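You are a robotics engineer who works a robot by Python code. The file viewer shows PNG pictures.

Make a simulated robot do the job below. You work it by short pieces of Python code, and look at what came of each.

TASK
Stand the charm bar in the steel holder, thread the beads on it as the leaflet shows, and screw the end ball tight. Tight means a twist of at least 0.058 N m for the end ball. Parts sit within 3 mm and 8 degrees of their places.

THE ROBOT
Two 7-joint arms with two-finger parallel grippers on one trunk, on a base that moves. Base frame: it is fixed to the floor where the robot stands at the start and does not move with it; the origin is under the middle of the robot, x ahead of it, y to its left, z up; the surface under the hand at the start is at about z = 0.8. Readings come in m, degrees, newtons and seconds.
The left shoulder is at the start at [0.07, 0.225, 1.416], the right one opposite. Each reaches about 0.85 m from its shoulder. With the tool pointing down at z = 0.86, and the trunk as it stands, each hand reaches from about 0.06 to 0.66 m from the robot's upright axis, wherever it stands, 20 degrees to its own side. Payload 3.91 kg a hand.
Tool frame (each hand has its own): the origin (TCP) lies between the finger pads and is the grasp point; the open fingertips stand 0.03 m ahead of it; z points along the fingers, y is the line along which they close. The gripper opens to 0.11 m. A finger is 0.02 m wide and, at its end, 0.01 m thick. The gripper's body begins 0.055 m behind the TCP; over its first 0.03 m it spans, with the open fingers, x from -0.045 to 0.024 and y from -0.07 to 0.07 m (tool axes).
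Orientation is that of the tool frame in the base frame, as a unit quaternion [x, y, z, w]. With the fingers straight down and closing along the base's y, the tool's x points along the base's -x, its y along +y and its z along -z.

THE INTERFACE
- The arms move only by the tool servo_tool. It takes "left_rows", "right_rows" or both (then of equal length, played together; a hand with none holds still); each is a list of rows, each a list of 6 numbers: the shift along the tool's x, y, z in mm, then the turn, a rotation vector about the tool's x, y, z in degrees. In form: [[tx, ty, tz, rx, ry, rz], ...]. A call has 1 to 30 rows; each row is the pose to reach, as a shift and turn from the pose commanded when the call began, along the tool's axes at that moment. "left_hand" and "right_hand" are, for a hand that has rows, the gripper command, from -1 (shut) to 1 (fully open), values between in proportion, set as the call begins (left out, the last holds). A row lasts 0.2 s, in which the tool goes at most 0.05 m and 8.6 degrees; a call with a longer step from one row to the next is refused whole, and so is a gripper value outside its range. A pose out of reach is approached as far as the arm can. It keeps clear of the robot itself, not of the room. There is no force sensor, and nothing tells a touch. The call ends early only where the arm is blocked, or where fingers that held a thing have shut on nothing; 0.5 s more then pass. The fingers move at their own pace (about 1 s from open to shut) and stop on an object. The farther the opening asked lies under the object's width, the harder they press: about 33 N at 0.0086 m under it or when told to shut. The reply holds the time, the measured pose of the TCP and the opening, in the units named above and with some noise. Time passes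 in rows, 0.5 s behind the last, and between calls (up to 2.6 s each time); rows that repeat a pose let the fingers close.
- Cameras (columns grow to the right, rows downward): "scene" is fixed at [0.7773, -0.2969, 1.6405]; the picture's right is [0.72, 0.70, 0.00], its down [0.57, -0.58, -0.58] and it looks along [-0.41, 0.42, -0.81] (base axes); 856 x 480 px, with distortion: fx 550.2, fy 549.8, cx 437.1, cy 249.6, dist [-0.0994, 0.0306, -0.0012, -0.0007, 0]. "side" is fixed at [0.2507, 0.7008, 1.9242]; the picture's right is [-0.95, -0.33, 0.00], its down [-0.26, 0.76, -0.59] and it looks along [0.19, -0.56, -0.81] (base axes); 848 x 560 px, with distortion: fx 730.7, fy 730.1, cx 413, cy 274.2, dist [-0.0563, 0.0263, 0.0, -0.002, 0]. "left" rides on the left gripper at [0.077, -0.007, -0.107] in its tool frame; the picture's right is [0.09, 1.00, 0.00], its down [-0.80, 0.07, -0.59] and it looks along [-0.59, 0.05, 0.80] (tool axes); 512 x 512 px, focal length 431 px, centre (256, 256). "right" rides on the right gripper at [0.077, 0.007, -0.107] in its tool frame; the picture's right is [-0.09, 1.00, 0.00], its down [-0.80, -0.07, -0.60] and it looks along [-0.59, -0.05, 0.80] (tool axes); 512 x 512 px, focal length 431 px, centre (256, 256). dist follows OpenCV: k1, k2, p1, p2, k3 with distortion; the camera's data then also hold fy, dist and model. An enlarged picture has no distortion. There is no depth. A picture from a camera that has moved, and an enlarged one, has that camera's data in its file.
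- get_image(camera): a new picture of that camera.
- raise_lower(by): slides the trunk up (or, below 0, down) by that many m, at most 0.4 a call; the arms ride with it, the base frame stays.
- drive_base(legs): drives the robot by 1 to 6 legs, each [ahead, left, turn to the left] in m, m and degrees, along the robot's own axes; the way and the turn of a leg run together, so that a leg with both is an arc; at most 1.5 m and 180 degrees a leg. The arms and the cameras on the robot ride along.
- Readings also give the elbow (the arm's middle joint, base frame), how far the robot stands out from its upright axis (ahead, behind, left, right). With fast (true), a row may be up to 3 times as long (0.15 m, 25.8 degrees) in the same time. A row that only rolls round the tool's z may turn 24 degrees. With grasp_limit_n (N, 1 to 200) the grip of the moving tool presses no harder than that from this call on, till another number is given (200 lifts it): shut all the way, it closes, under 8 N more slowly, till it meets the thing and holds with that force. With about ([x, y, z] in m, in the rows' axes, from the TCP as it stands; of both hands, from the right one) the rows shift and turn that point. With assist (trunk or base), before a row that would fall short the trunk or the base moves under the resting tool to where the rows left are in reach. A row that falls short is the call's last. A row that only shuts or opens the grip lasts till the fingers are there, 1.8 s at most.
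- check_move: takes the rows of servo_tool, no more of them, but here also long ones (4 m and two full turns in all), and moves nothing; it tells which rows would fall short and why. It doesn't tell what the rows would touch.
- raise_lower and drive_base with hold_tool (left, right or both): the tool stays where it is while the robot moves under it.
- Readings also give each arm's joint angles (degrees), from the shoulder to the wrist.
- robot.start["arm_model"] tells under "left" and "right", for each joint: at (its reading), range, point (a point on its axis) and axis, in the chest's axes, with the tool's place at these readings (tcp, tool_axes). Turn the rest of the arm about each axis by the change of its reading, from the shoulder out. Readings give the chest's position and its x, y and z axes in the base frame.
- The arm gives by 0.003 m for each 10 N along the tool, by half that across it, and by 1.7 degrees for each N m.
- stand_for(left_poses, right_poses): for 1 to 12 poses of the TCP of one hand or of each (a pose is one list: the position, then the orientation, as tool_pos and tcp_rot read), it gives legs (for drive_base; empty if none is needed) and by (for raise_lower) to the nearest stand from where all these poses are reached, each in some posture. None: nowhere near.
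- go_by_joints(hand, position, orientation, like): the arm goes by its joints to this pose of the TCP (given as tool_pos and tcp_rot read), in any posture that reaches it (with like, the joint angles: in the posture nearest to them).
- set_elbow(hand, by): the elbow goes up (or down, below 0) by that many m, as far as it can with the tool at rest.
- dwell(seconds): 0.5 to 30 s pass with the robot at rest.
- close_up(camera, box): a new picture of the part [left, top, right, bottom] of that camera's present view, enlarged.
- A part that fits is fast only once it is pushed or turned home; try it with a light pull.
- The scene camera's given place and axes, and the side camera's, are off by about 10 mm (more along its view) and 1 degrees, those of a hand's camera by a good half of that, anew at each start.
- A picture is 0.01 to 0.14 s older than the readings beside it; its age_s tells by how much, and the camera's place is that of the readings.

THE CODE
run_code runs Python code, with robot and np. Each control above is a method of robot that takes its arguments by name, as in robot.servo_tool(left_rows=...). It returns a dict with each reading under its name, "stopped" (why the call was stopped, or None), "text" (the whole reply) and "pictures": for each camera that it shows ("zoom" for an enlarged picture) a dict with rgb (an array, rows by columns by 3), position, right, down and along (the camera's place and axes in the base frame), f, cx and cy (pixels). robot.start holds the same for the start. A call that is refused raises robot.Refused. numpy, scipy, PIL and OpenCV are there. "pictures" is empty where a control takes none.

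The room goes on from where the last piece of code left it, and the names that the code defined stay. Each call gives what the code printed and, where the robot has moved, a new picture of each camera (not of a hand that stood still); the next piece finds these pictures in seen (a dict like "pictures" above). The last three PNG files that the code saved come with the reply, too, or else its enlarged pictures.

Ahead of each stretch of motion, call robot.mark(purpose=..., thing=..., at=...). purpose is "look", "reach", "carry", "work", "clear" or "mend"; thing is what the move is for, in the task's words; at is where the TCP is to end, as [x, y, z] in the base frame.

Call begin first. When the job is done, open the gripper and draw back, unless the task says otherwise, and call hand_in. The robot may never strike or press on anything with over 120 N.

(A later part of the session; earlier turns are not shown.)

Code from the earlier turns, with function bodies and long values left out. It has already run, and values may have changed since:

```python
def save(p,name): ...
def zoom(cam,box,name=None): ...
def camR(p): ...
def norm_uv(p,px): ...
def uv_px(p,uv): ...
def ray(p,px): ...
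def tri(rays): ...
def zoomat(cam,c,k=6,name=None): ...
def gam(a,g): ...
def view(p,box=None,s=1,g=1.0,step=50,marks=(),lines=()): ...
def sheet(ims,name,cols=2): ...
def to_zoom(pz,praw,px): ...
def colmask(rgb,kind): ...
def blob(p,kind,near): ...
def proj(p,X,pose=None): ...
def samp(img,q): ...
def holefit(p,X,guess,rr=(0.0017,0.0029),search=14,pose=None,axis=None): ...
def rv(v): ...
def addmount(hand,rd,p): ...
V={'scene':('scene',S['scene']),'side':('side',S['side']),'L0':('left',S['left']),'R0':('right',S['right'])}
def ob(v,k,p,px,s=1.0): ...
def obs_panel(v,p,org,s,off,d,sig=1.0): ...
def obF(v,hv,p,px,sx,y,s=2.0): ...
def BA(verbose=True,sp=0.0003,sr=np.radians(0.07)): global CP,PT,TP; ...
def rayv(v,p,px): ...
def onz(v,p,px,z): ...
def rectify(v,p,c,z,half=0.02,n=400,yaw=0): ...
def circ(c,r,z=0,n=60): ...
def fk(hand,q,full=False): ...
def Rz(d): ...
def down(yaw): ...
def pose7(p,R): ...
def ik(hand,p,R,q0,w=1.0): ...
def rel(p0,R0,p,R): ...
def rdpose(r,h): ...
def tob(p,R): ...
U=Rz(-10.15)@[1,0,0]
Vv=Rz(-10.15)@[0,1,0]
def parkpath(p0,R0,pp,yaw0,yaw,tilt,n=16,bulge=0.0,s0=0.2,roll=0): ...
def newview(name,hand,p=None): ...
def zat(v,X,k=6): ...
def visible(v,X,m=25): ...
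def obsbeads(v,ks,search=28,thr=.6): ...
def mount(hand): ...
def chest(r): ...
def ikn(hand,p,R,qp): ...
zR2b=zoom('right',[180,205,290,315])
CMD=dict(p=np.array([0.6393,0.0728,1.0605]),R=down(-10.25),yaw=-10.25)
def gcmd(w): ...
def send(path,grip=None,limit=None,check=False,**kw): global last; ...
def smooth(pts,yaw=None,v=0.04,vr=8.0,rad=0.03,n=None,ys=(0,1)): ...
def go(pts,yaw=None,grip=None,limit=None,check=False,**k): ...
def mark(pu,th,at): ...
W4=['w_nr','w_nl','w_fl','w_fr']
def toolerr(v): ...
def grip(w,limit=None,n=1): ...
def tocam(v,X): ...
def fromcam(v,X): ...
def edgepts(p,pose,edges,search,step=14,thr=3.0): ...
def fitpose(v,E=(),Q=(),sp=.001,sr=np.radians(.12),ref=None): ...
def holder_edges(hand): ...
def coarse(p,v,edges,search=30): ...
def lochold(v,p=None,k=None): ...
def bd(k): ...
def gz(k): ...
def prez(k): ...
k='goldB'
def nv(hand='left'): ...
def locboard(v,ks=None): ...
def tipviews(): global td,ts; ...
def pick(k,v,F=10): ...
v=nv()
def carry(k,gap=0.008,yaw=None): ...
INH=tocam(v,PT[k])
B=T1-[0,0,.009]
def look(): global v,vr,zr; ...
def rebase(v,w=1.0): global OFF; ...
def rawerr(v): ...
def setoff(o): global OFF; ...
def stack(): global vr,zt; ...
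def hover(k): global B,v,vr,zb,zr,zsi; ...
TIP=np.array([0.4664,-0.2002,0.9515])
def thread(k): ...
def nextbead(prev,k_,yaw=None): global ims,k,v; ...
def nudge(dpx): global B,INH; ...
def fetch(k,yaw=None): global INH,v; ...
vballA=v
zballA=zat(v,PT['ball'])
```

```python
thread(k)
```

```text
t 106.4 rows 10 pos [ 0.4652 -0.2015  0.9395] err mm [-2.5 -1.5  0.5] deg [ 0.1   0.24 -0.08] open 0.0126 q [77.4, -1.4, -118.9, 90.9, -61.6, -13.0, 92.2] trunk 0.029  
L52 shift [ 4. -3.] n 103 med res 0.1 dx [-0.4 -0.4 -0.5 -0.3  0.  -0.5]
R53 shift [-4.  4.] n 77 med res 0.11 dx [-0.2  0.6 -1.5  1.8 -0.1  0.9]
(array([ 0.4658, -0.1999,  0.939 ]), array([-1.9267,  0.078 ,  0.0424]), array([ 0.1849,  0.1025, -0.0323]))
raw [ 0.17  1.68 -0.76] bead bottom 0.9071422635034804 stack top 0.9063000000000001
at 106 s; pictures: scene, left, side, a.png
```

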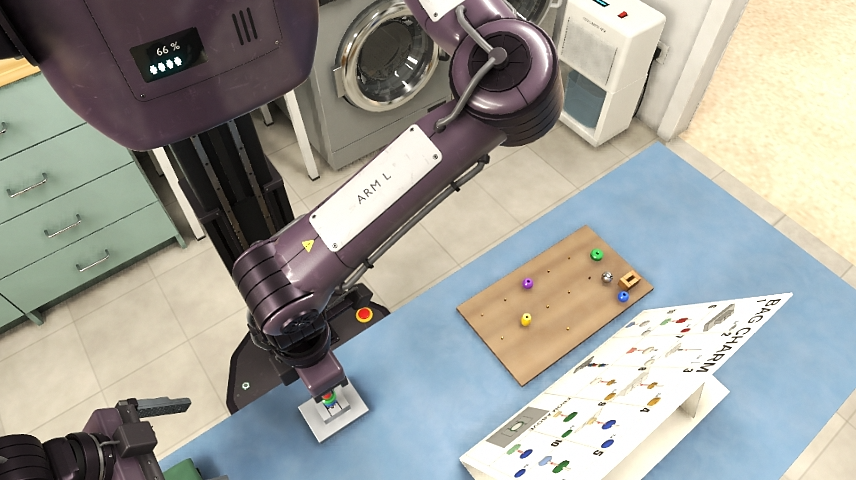

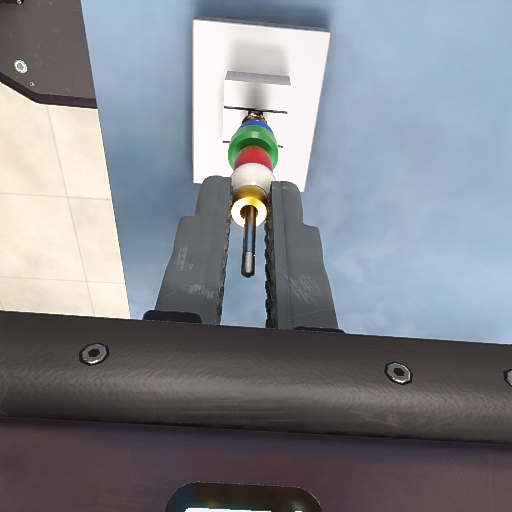

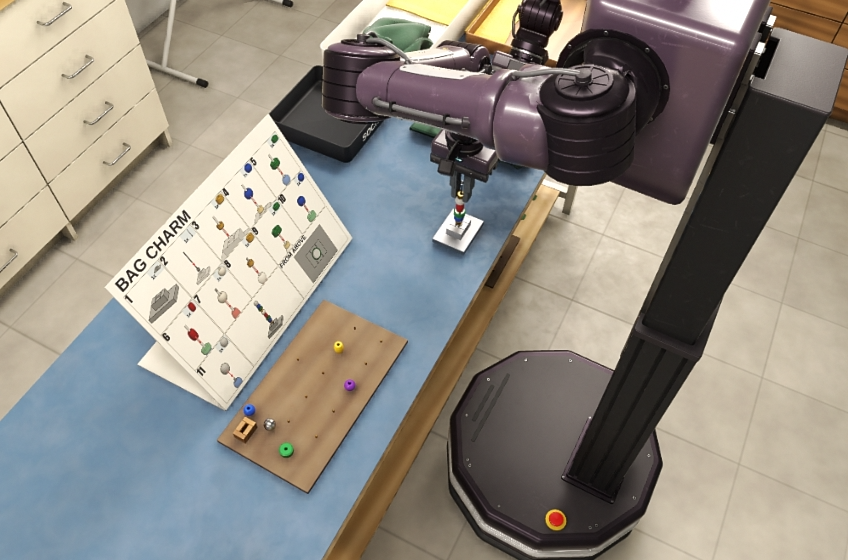

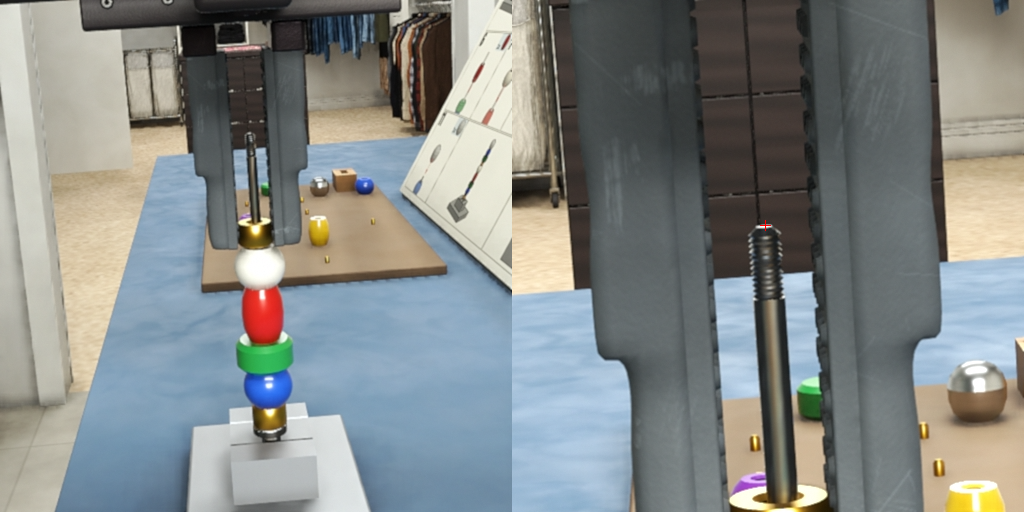

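```python
nextbead('goldA','greenA')
```

```text
t 107.4 rows 1 pos [ 0.4666 -0.2024  0.9405] err mm [-1.1 -2.4  1.5] deg [ 0.19  0.31 -0.08] open 0.0364 q [77.5, -1.3, -118.9, 90.8, -61.6, -12.8, 92.1] trunk 0.029  
t 111.8 rows 17 pos [0.5951 0.3311 0.8593] err mm [ 0.3 -1.  -2. ] deg [ 0.1   0.24 -0.08] open 0.0364 q [68.0, 67.6, -123.6, 76.0, -35.7, 3.1, 12.8] trunk 0.029  
  L54 greenA [ 4.2 -6.4] 2.52 0.77
  L54 blueA [ 4.5 -7. ] 2.5 0.82
  dx [-0.4 -0.4  0.3 -0.6 -0.2 -1.1] res [ 0.  -0.1 -0.1  0.2] tool (array([0.5948, 0.3322, 0.86  ]), array([-0.0148,  0.0941, -1.2653]), array([ 0.1578,  0.2414, -0.0862]))
[ 0.69  1.49 -1.87]
R55 shift [-6.  3.] n 78 med res 0.1 dx [-0.4  1.2 -1.2  0.8  0.9  0. ]
at 112 s; pictures: scene, left, side, b.png, a.png
```

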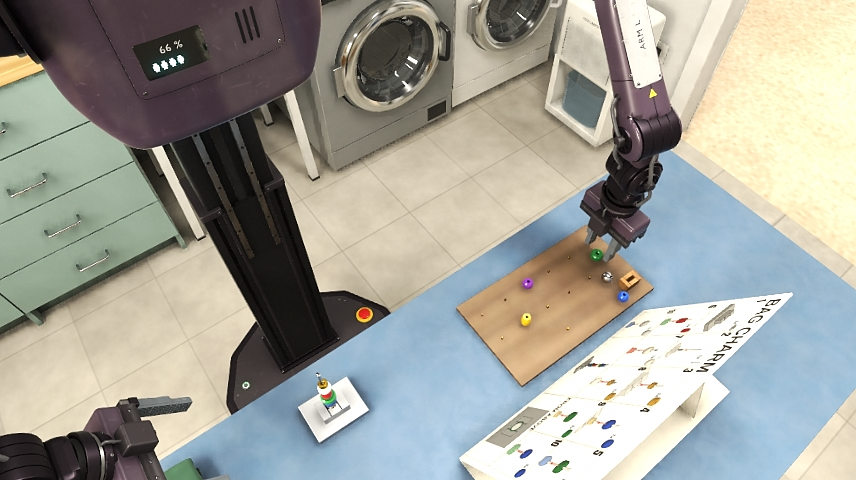

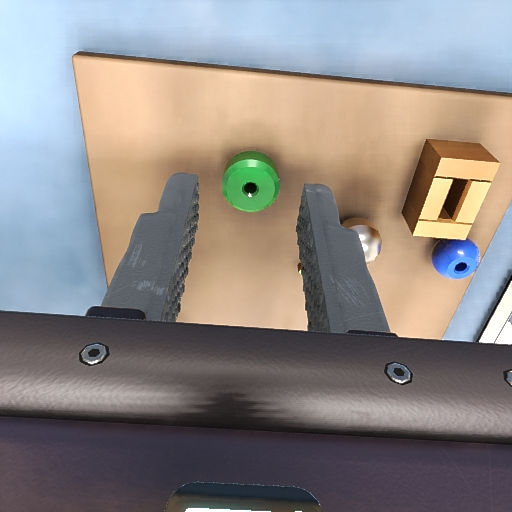

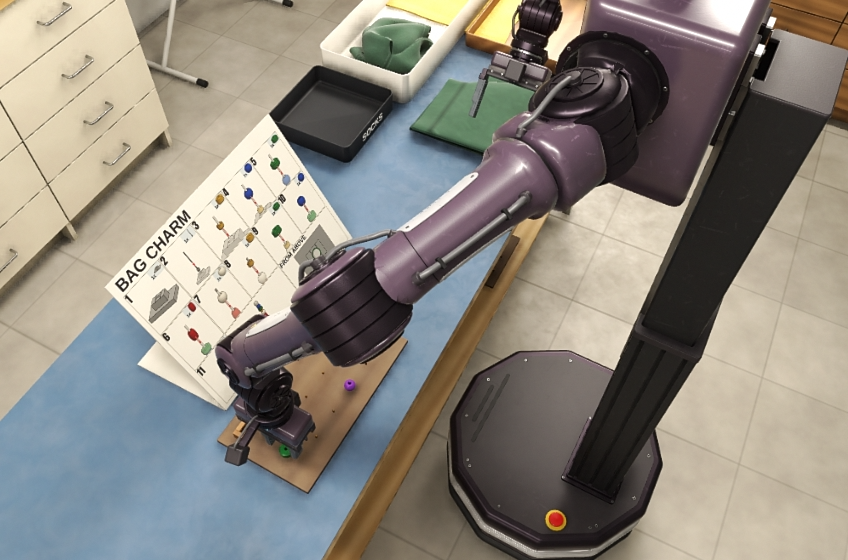

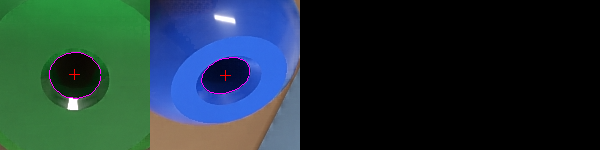

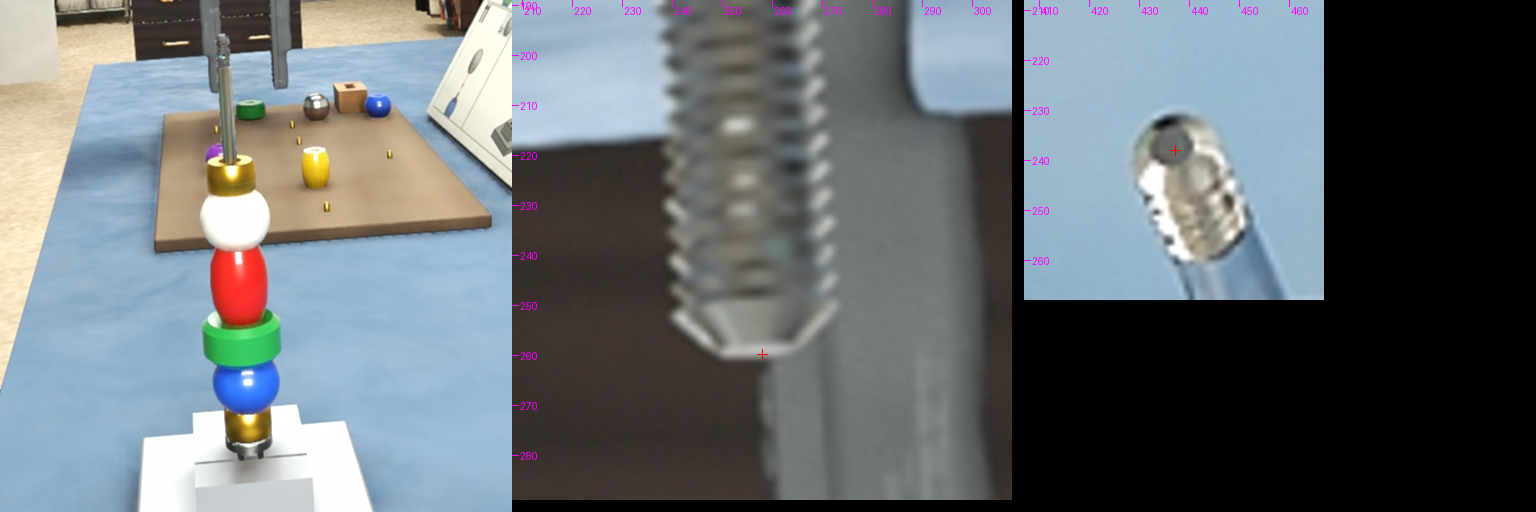

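```python
def fetch(k,yaw=None):
    global v,INH
    rebase(v,0.5)
    go([[*PT[k][:2],gz(k)-.0005]],v=0.012);r=grip(0,limit=10)
    assert abs(r['left_opening']-bd(k)['d']+.001)<.0025
    v=nv();ims,Q=locboard(v);print('raw',rawerr(v));INH=tocam(v,PT[k]);e=TP[v][0].T@(PT[k]-TP[v][1]);print('in hand',e)
    assert np.linalg.norm(e[:2])<.003
    setoff([1.6,1.6,-.6]);carry(k,yaw=yaw);hover(k)
fetch(k)
```

```text
t 112.8 rows 2 pos [0.5947 0.3287 0.8402] err mm [-0.1 -3.4  1.4] deg [ 0.1   0.24 -0.08] open 0.0364 q [64.5, 64.4, -123.3, 72.1, -32.9, 4.2, 13.6] trunk 0.029  
t 114.4 rows 1 pos [0.5948 0.3288 0.8401] err mm [ 0.  -3.3  1.3] deg [-0.31  0.19 -0.08] open 0.0222 q [64.4, 64.5, -123.2, 71.9, -32.9, 4.7, 13.4] trunk 0.029  
  L56 greenA [  1.5 -12.9] 2.53 0.66
  L56 blueA [  2.3 -12.2] 2.5 0.81
  dx [-0.2 -0.9  0.5 -0.8 -0.2 -0.6] res [ 0.  -0.  -0.   0.1] tool (array([0.5948, 0.3316, 0.84  ]), array([-0.0025, -0.4932,  1.1709]), array([-0.2306,  0.3131, -0.1314]))
raw [ 0.69  0.95 -0.06]
in hand [0.0006 0.     0.0217]
t 119.2 rows 19 pos [ 0.4638 -0.2015  0.991 ] err mm [-2.7 -1.3 -0.5] deg [-0.22  0.26 -0.08] open 0.0221 q [79.9, 1.8, -111.3, 97.3, -69.5, -12.6, 95.1] trunk 0.029  
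L57 shift [4. 9.] n 94 med res 0.1 dx [-0.3  0.7 -1.   1.   0.7  0.6]
R58 shift [-12.   4.] n 74 med res 0.1 dx [-0.9  0.8 -1.2  1.2  0.4  1.5]
(array([ 0.465 , -0.2014,  0.991 ]), array([-1.5339, -1.2195, -0.4926]), array([-0.092 ,  0.2842, -0.07  ])) raw [ 0.07  0.38 -1.09]
hole moved px [0.0851 0.2264] 0.564845108706822
bead bottom [ 0.465  -0.2009  0.9583] minus tip [-1.5169 -0.6929  6.8377]
at 119 s; pictures: scene, left, side, a.png
```

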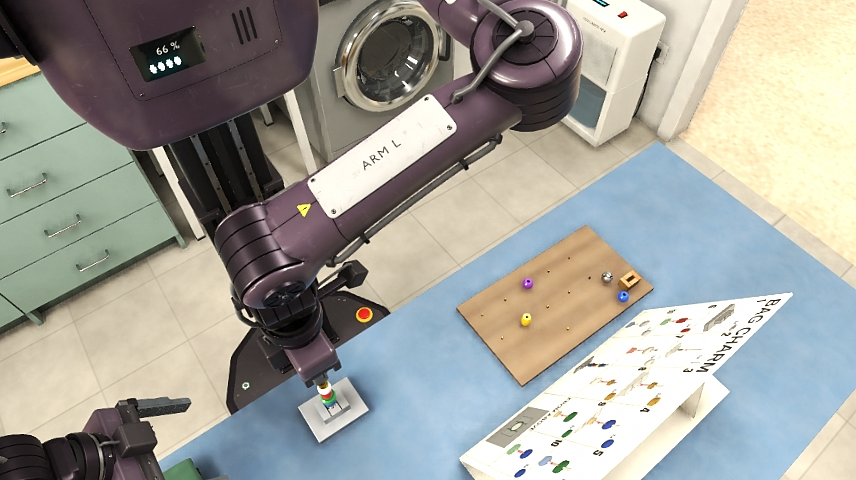

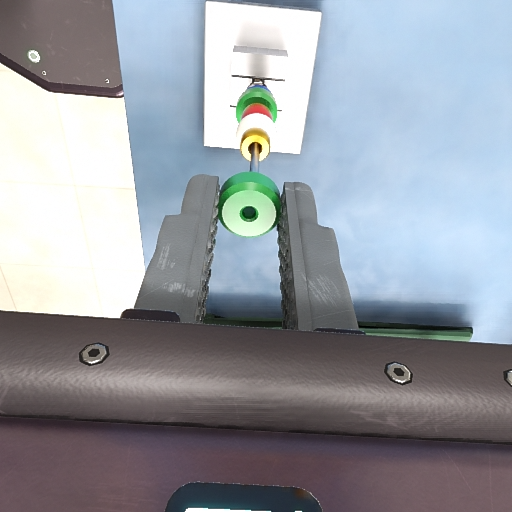

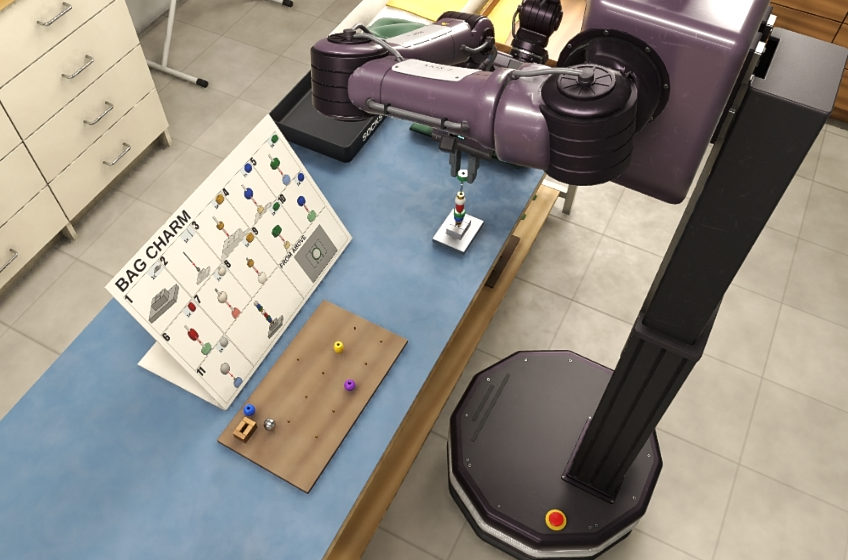

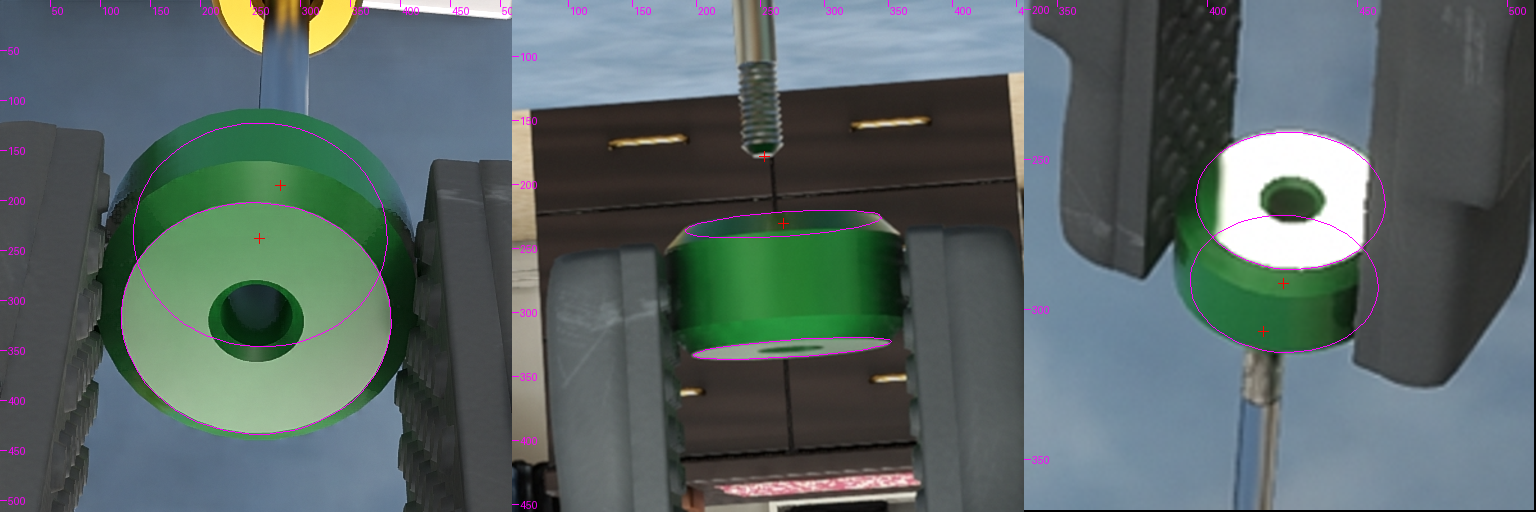

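```python
thread(k)
# room beside the last blue bead: leaflet plane
Lb=onz('L3',V['L3'][1],(333,112),0.803);Lb2=onz('L1',V['L1'][1],(32,109),0.803);Lt=np.array([0.8693,0.2716,1.0641]);print(Lb,Lb2)
n=np.cross(Lb-Lb2,Lt-Lb);n/=np.linalg.norm(n);n*=-np.sign(n[0]);print(n)
T=np.r_[PT['blueA'][:2],gz('blueA')]
for nm,u,z in [('tip',.028,-.03),('rail',.056,.055),('body',.07,.055),('wrist',.08,.2)]: print(nm,(T+u*U+[0,0,z]-Lb)@n)
print((PT['w_nr']-PT['blueA'])@Vv,(PT['w_nr']-PT['blueA'])@U,(PT['w_fr']-PT['blueA'])@U,(PT['ball']-PT['blueA'])@U,(PT['ball']-PT['blueA'])@Vv)
```

```text
t 121.3 rows 9 pos [ 0.4673 -0.2016  0.9497] err mm [ 0.1 -1.3  0.9] deg [ 0.03  0.32 -0.15] open 0.0221 q [76.4, 0.3, -115.7, 91.8, -64.4, -14.2, 91.2] trunk 0.029  
L59 shift [-5.  2.] n 100 med res 0.09 dx [ 0.4 -0.1 -0.8  0.1 -0.6  0.2]
R60 shift [-12.   4.] n 74 med res 0.11 dx [-0.8  0.9 -1.1  1.1  0.5  1.6]
(array([ 0.467 , -0.2005,  0.9492]), array([-0.1314, -0.2608,  0.4801]), array([-0.0619,  0.1753, -0.0712]))
raw [ 1.47  1.34 -0.12] bead bottom 0.9165805023831212 stack top 0.9153000000000001
[0.7224 0.2971 0.803 ] [ 0.6598 -0.1174  0.803 ]
[-0.8587  0.1297  0.4957]
tip 0.012574386048378232
rail 0.03040425763229759
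body 0.018250178458933074
wrist 0.0814512149815016
0.01585895129035399 -0.02693984642999793 -0.005239279993802182 -0.045733883924088274 0.0049135173963445284
at 121 s; pictures: scene, left, side, a.png
```

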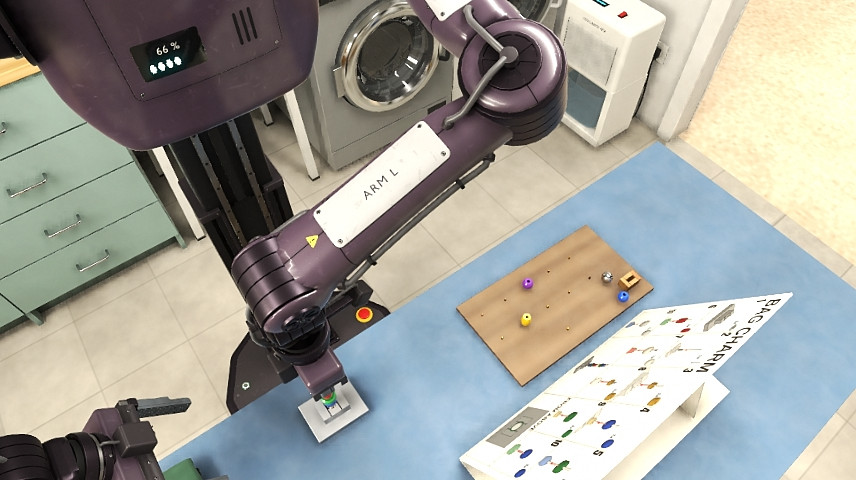

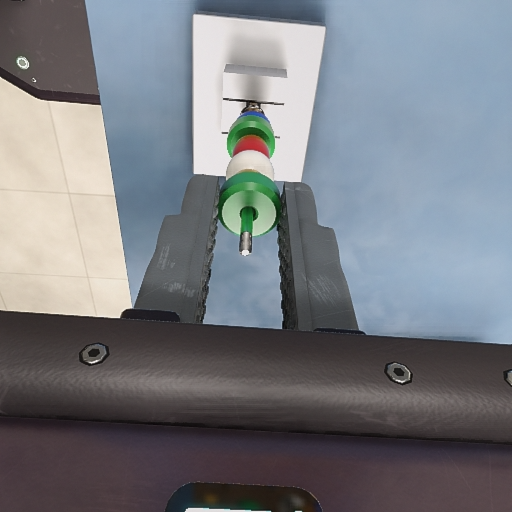

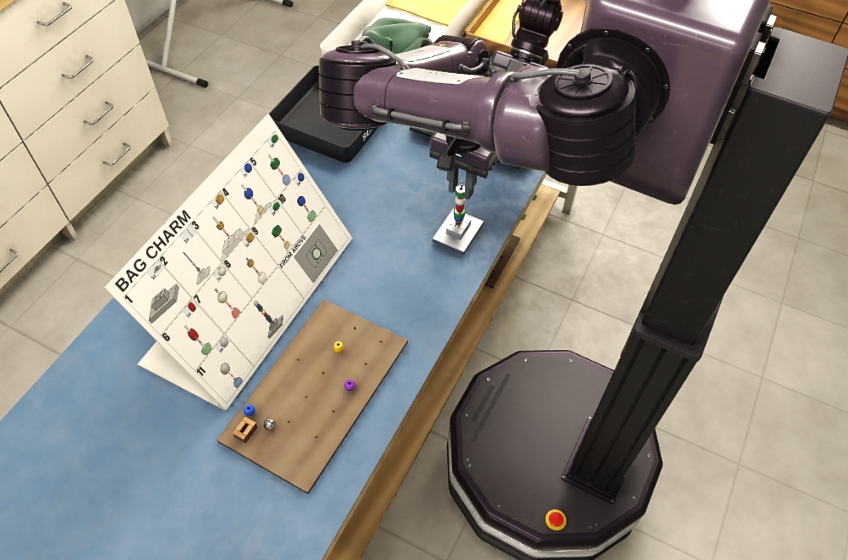

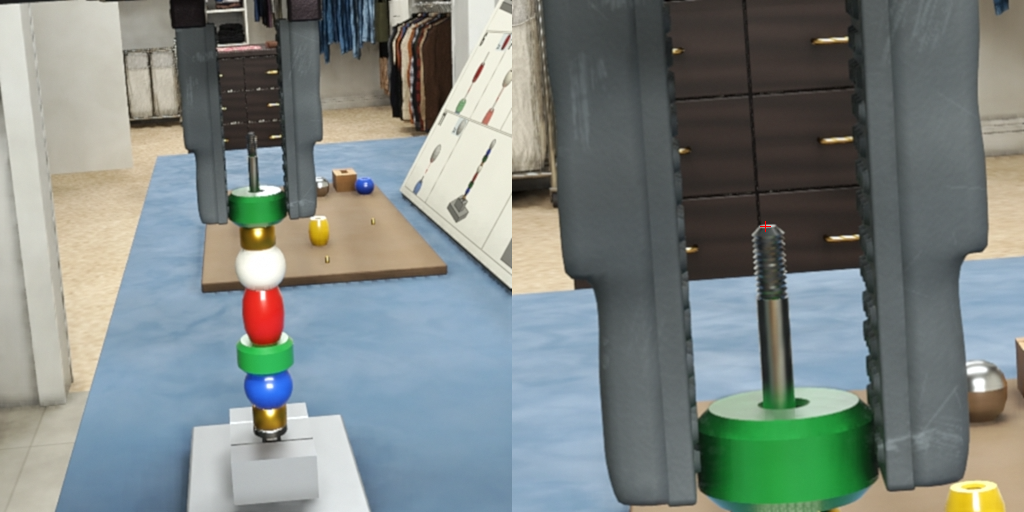

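```python
nextbead('greenA','blueA')
zw=zat(v,PT['blueA']+[-.008,.02,0],2.4);view(zw,marks=proj(zw,[PT[k_] for k_ in W4]+[PT['ball']],CP[v])).save('c.png')
```

```text
t 122.1 rows 1 pos [ 0.4664 -0.2014  0.9503] err mm [-0.8 -1.1  1.5] deg [ 0.03  0.32 -0.15] open 0.0338 q [76.5, 0.3, -115.6, 91.9, -64.5, -14.2, 91.3] trunk 0.029  
t 126.6 rows 17 pos [0.6834 0.2867 0.8668] err mm [ 1.3 -1.7  1.5] deg [-0.13  0.34 -0.24] open 0.0338 q [69.7, 52.9, -121.4, 60.6, -41.9, 10.2, 15.7] trunk 0.029  
  L61 blueA [-0.4 -1.7] 2.49 0.73
  dx [ 0.  -0.1  0.1 -0.1 -0.   0. ] res [0. 0.] tool (array([0.6833, 0.2879, 0.8653]), array([ 1.1459, -0.4993, -0.0708]), array([-0.1905,  0.3337, -0.1285]))
[ 1.85  0.9  -0.67]
R62 shift [-7. -4.] n 80 med res 0.14 dx [-0.4  0.1 -0.3  2.1 -0.1  1.4]
at 127 s; pictures: scene, left, side, b.png, a.png, c.png
```

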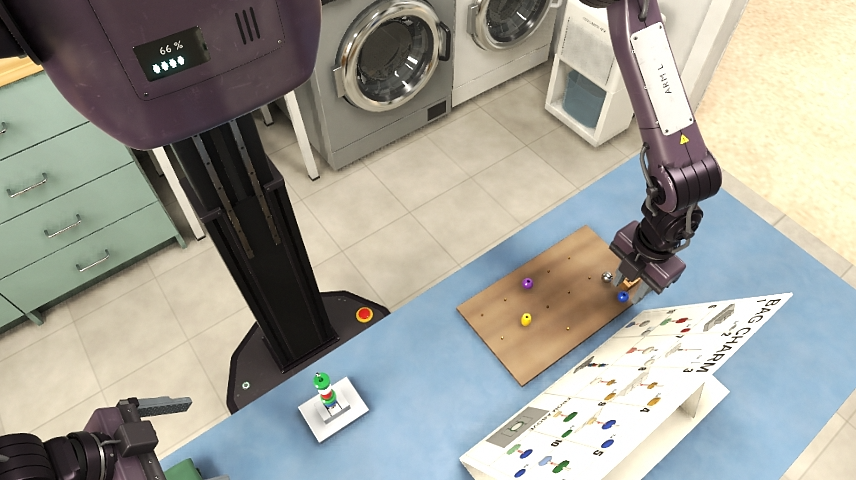

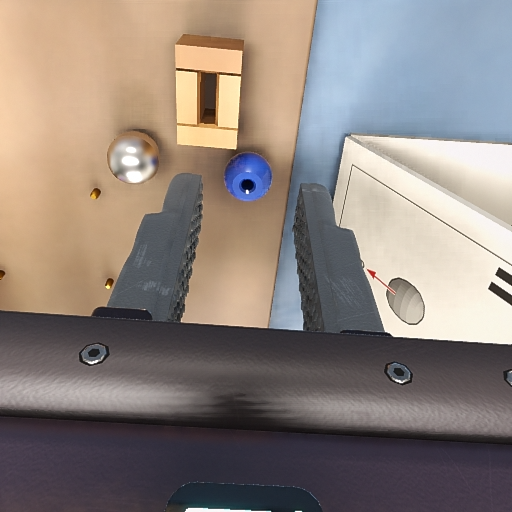

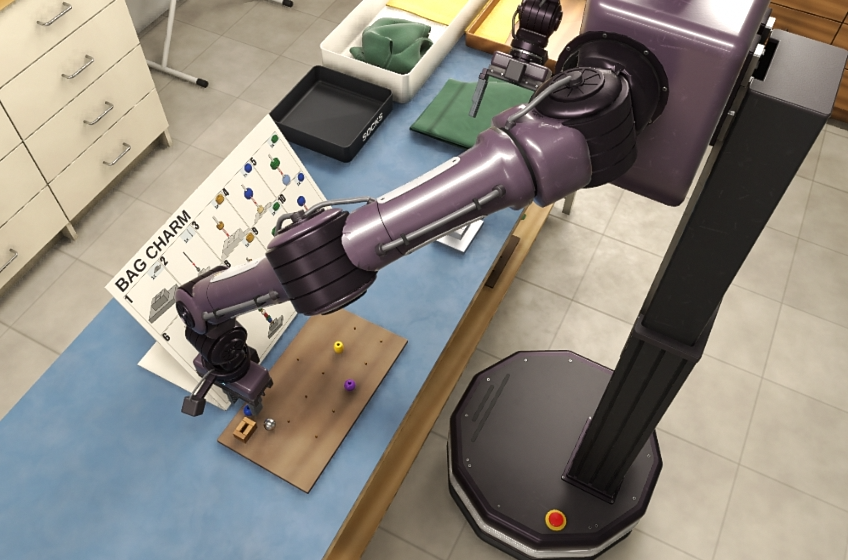

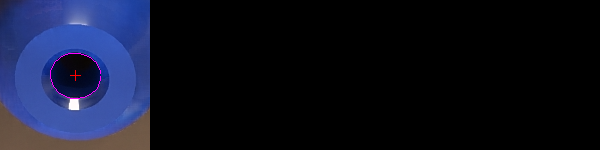

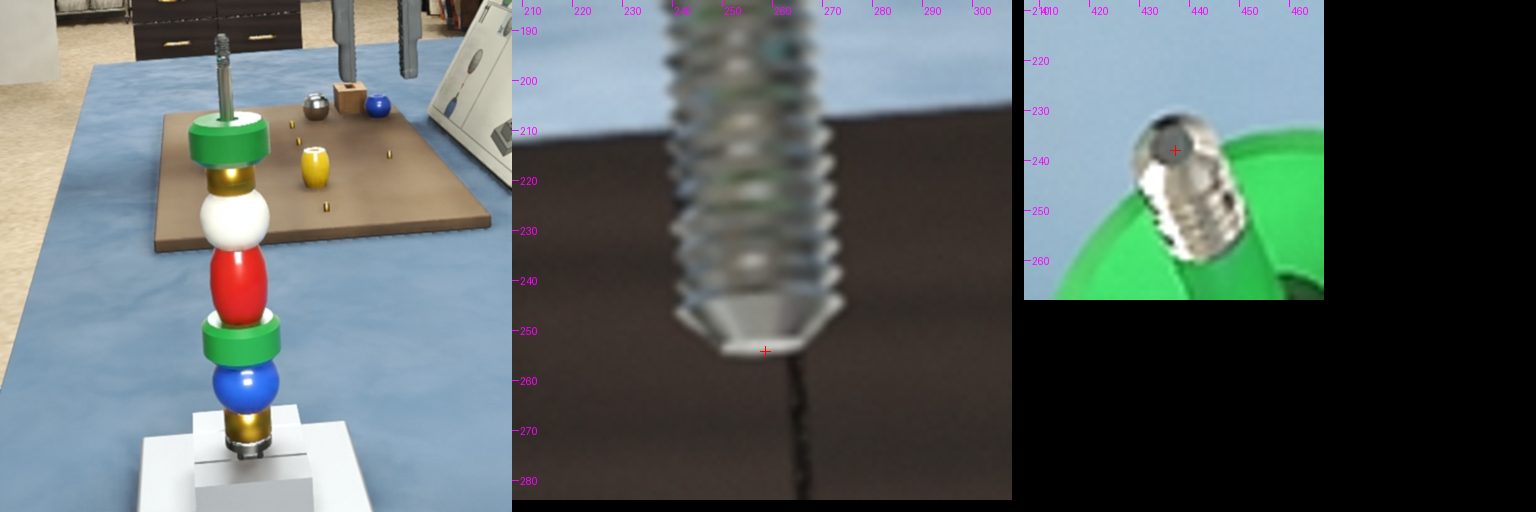

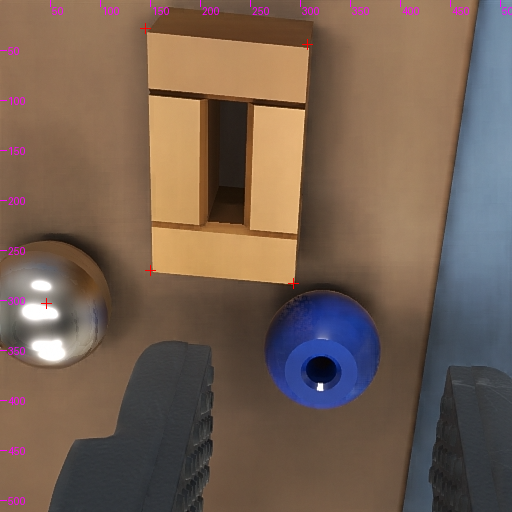

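```python
ims,Q=locboard(v)
Q+=[(zw,PT[a],np.array(px)+.5) for a,px in dict(w_nl=(147,33),w_fl=(310,48),w_fr=(295,283.5),w_nr=(152.5,271.5)).items()]
print(fitpose(v,Q=Q),toolerr(v),rawerr(v))
vballB=v;zballB=zat(v,PT['ball'])
fetch(k)
```

```text
L61 blueA [ 0. -0.] 2.49 0.72
  dx [ 0.  -0.1  0.1 -0.1 -0.   0. ] res [0. 0.] tool (array([0.6833, 0.2879, 0.8653]), array([ 1.1445, -0.4993, -0.0707]), array([-0.1905,  0.3337, -0.1285]))
(array([ 0.    ,  0.0006,  0.0014, -0.0004, -0.0003,  0.0006]), array([ 0.6277,  0.1107,  0.6563, -0.7602, -1.8997, -0.3104, -1.3904,  1.3163,  0.5413,  0.0351])) (array([0.6833, 0.2887, 0.8666]), array([1.203 , 0.2203, 1.2708]), array([-0.2079,  0.319 , -0.0938])) [1.9  1.62 0.67]
t 127.8 rows 4 pos [0.681  0.2869 0.84  ] err mm [-1.1 -1.5  0.7] deg [-0.13  0.34 -0.24] open 0.0338 q [65.1, 49.3, -120.9, 54.7, -39.0, 11.9, 15.8] trunk 0.029  
t 129.6 rows 1 pos [0.6805 0.2869 0.8405] err mm [-1.6 -1.5  1.2] deg [ 0.26  0.22 -0.15] open 0.0187 q [65.2, 49.4, -120.9, 55.2, -39.1, 11.3, 15.9] trunk 0.029  
  L63 blueA [ -4.5 -12.6] 2.51 0.55
  dx [0. 0. 0. 0. 0. 0.] res [] tool (array([0.6817, 0.2892, 0.8388]), array([-0.3788,  0.7206, -0.5311]), array([ 0.1704,  0.2752, -0.209 ]))
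raw [ 0.92  2.23 -0.5 ]
in hand [-0.0007  0.0006  0.0165]
t 134.5 rows 19 pos [ 0.4666 -0.2013  0.9919] err mm [ 0.1 -1.1 -0.1] deg [ 0.26  0.22 -0.15] open 0.0187 q [81.9, 1.0, -113.2, 97.4, -67.8, -10.9, 95.9] trunk 0.029  
L64 shift [ 2. -8.] n 92 med res 0.11 dx [-0.2 -0.9  0.  -0.6  0.1 -0.8]
R65 shift [-1.  2.] n 74 med res 0.11 dx [ 0.2  0.4 -1.2  1.6 -0.2  0.9]
(array([ 0.467 , -0.2003,  0.9906]), array([ 0.5065, -0.0848, -1.4492]), array([ 0.2392,  0.223 , -0.0759])) raw [ 2.11  1.52 -2.05]
hole moved px [ -5.441  -15.5715] 0.5334645963683101
bead bottom [ 0.4674 -0.201   0.9591] minus tip [ 0.9021 -0.7846  7.5813]
at 135 s; pictures: scene, left, side, a.png
```

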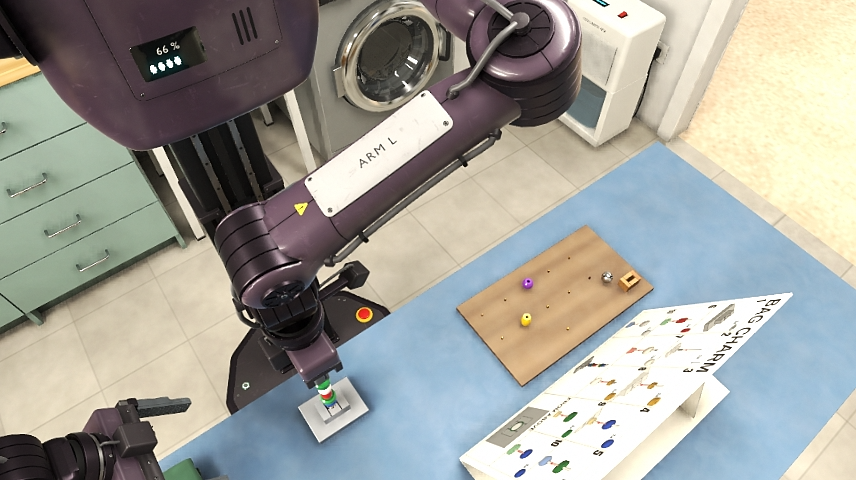

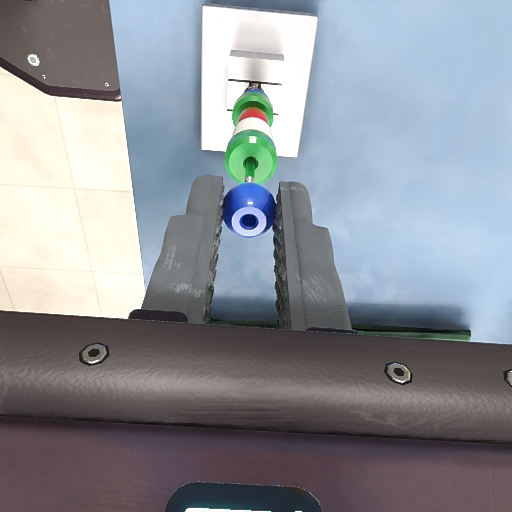

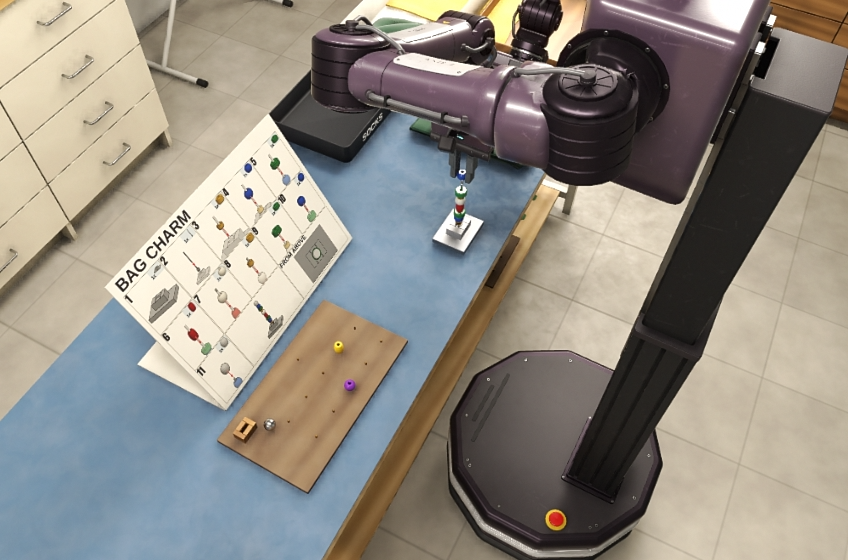

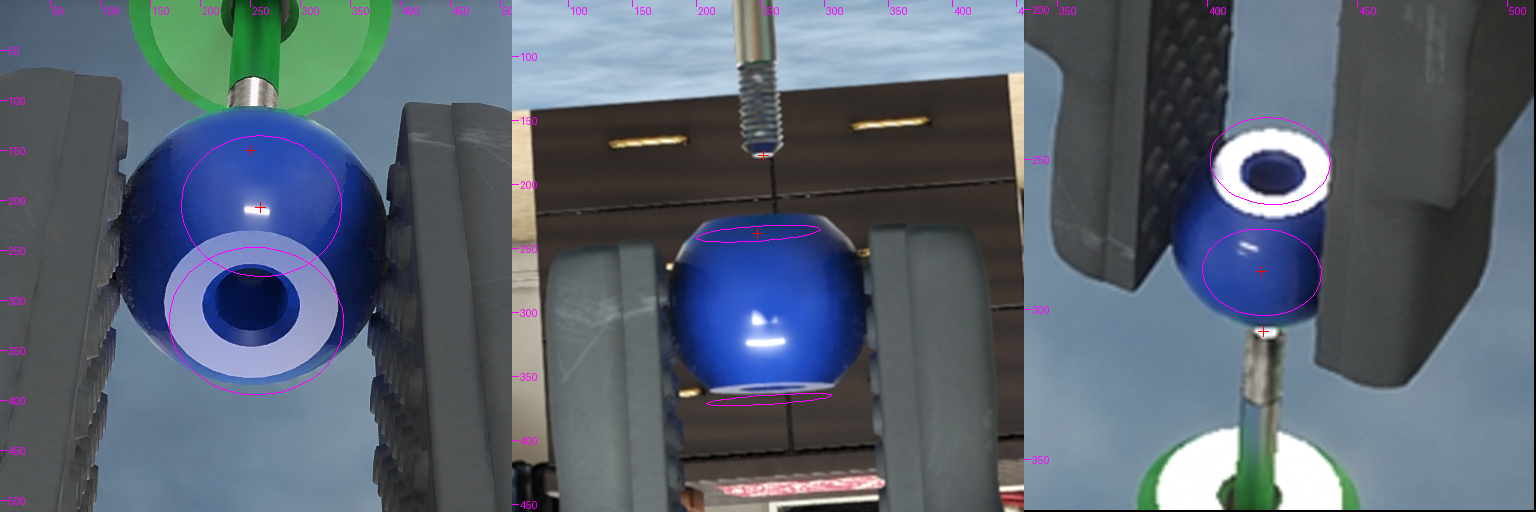

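```python
X=fromcam(v,INH);X2=onz(v,zb,proj(zb,X,CP[v])+[-5.4,-15.6],X[2]-.0011);B=B+X2-X;INH=tocam(v,X2);print((B-TIP)*1e3)
thread(k)
def sphere_outline(v,p,C,r=.01):
    o=CP[v][1];d=C-o;L=np.linalg.norm(d);d=d/L;a=np.cross(d,[0,0,1.]);a/=np.linalg.norm(a);b=np.cross(d,a);t=np.linspace(0,2*np.pi,73)
    return proj(p,C-d*r*r/L+r*np.sqrt(1-(r/L)**2)*(np.cos(t)[:,None]*a+np.sin(t)[:,None]*b),CP[v])
sheet([view(p,lines=[sphere_outline(w,p,PT['ball'])]) for w,p in [(vballA,zballA),(vballB,zballB)]]+[view(zR2b,(170,160,270,260),s=5,step=0)],'b.png',3)
```

```text
[ 0.5612 -0.1688  6.4813]
t 136.4 rows 8 pos [ 0.4669 -0.2012  0.9609] err mm [ 0.2 -1.4  0.2] deg [ 0.26  0.22 -0.15] open 0.0187 q [78.7, 0.1, -115.9, 93.6, -64.9, -12.7, 93.1] trunk 0.029  
L66 shift [-1.  7.] n 94 med res 0.09 dx [ 0.2  0.8 -0.1  0.5 -0.1 -0.2]
R67 shift [0. 2.] n 75 med res 0.14 dx [ 0.4  0.6 -1.2  1.6 -0.3  1. ]
(array([ 0.4669, -0.199 ,  0.9606]), array([ 0.2664,  0.7203, -0.0684]), array([ 0.3425,  0.1581, -0.0875]))
raw [ 1.87  2.32 -0.67] bead bottom 0.9280315128662813 stack top 0.9273000000000001
at 136 s; pictures: scene, left, side, a.png, b.png
```

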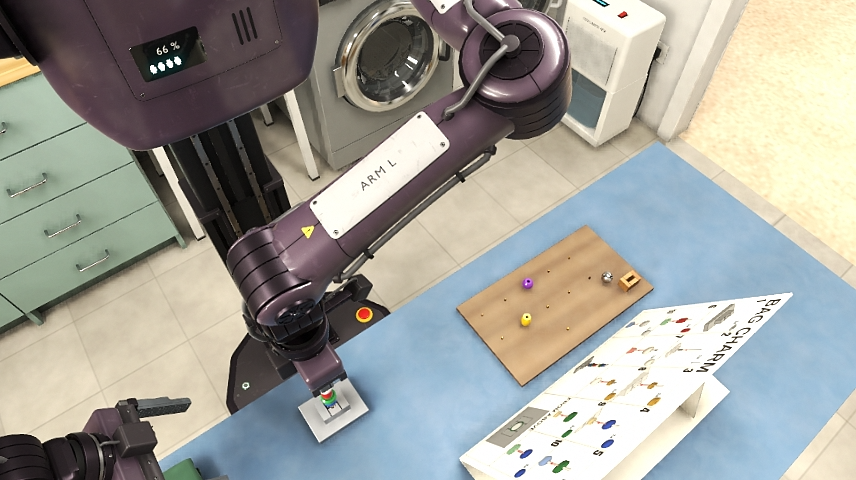

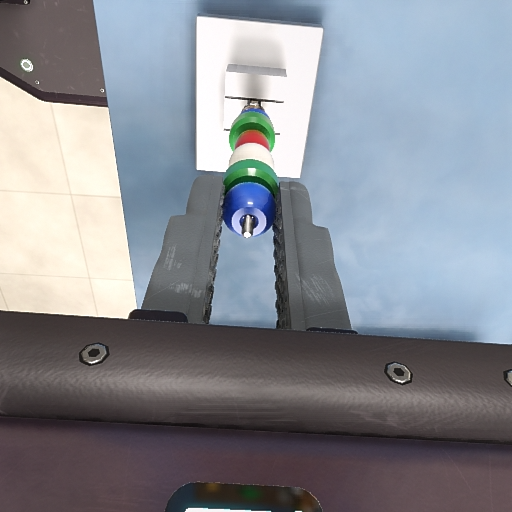

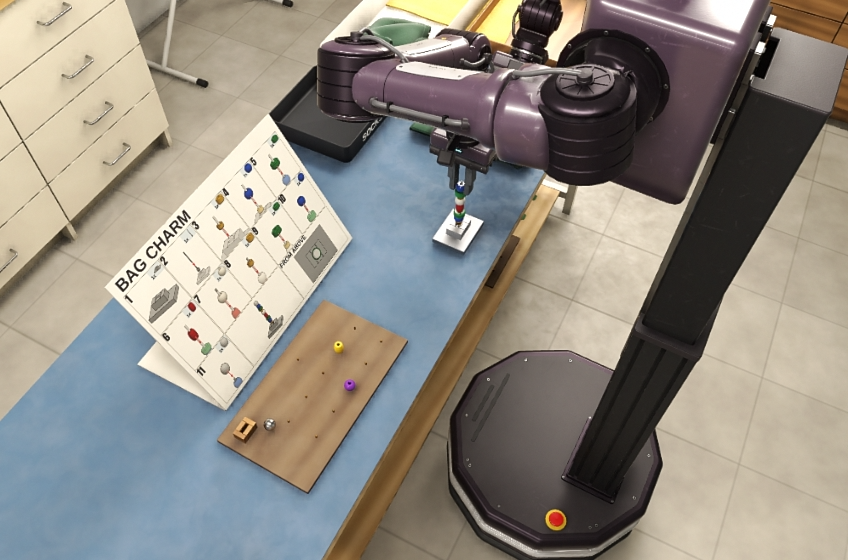

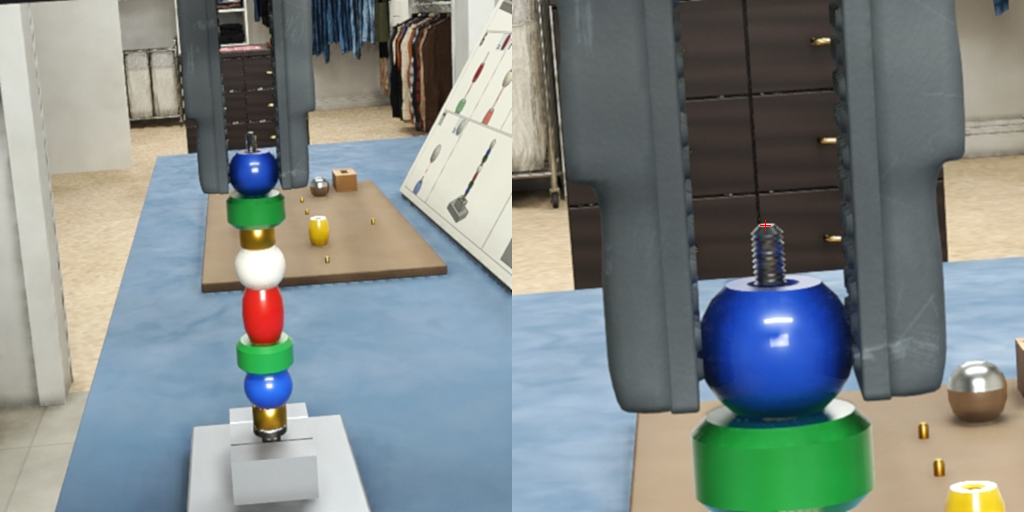

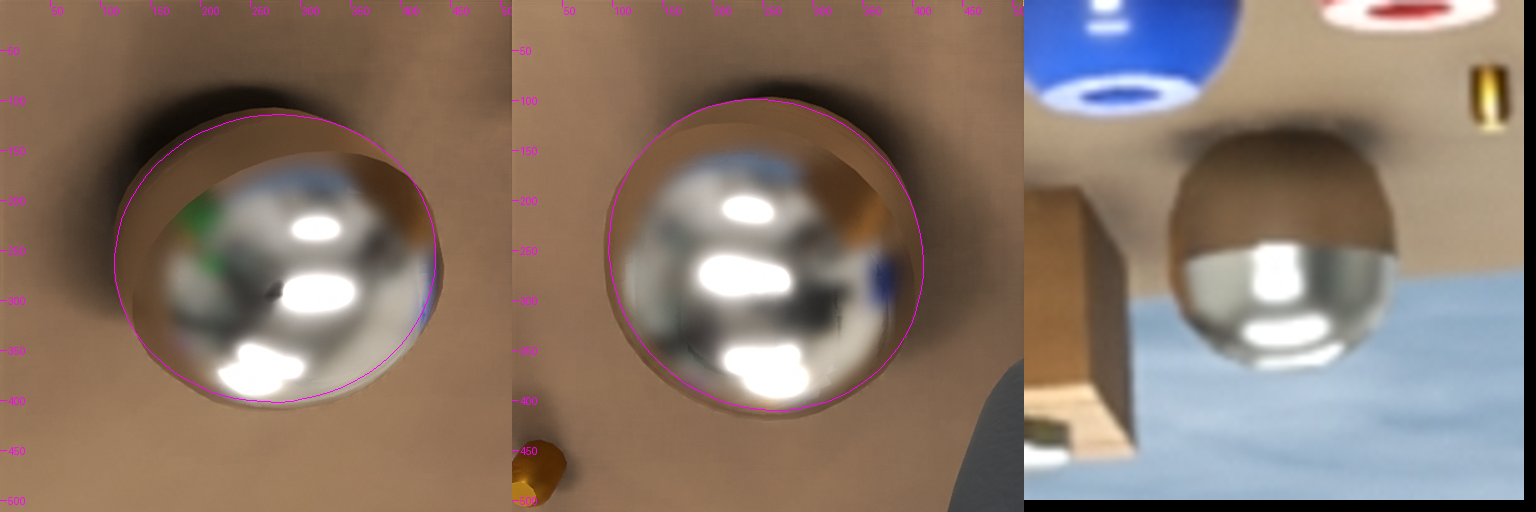

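```python
print(robot.check_move(left_rows=[[0,0,-20,0,0,0]]+[[0,0,-20,0,0,a] for a in [-20,-40,-60,-70,-80,-90]])['text'])
print(robot.check_move(left_rows=[[0,0,-20,0,0,0]]+[[0,0,-20,0,0,a] for a in range(20,300,20)])['text'])
PT['ball']=PT['ball']+[.0001,-.0001,0]
BALLZ=0.807+.003+.03
mark('clear','blue bead',CMD['p']+0.06*Vv+[0,0,.04])
grip(0.033)
mark('reach','end ball',[*PT['ball'][:2],BALLZ])
setoff([1.2,1.6,-.4])
go([CMD['p']+0.06*Vv+[0,0,.03],[*PT['ball'][:2],.923],[*PT['ball'][:2],.868]],rad=[(0.03,0.05),(0.08,0.045)],v=0.04,check=True,yaw=-10.15,ys=(.08,.97))
v=nv();zw=zat(v,PT['ball']+[.012,.008,0],2.4);view(zw,s=2,marks=proj(zw,[PT[k_] for k_ in W4]+[PT['ball']],CP[v]),lines=[sphere_outline(v,zw,PT['ball'])]).save('c.png')
stack()
```

```text
every row is in reach
every row is in reach
t 137.2 rows 1 pos [ 0.4651 -0.2005  0.9604] err mm [-1.6 -0.7 -0.3] deg [ 0.    0.   -0.24] open 0.0328 q [78.7, 0.3, -115.9, 94.1, -64.7, -13.3, 93.3] trunk 0.029  
t 141.6 rows 17 pos [0.6376 0.3001 0.8681] err mm [-0.5 -1.1  0.1] deg [-0.22  0.13 -0.06] open 0.0328 q [67.8, 61.8, -118.7, 71.4, -40.7, 3.9, 104.2] trunk 0.029  
R69 shift [ 3. -4.] n 82 med res 0.13 dx [ 0.5  1.4 -0.7  1.  -0.5 -0.2]
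at 142 s; pictures: scene, left, side, c.png, a.png
```

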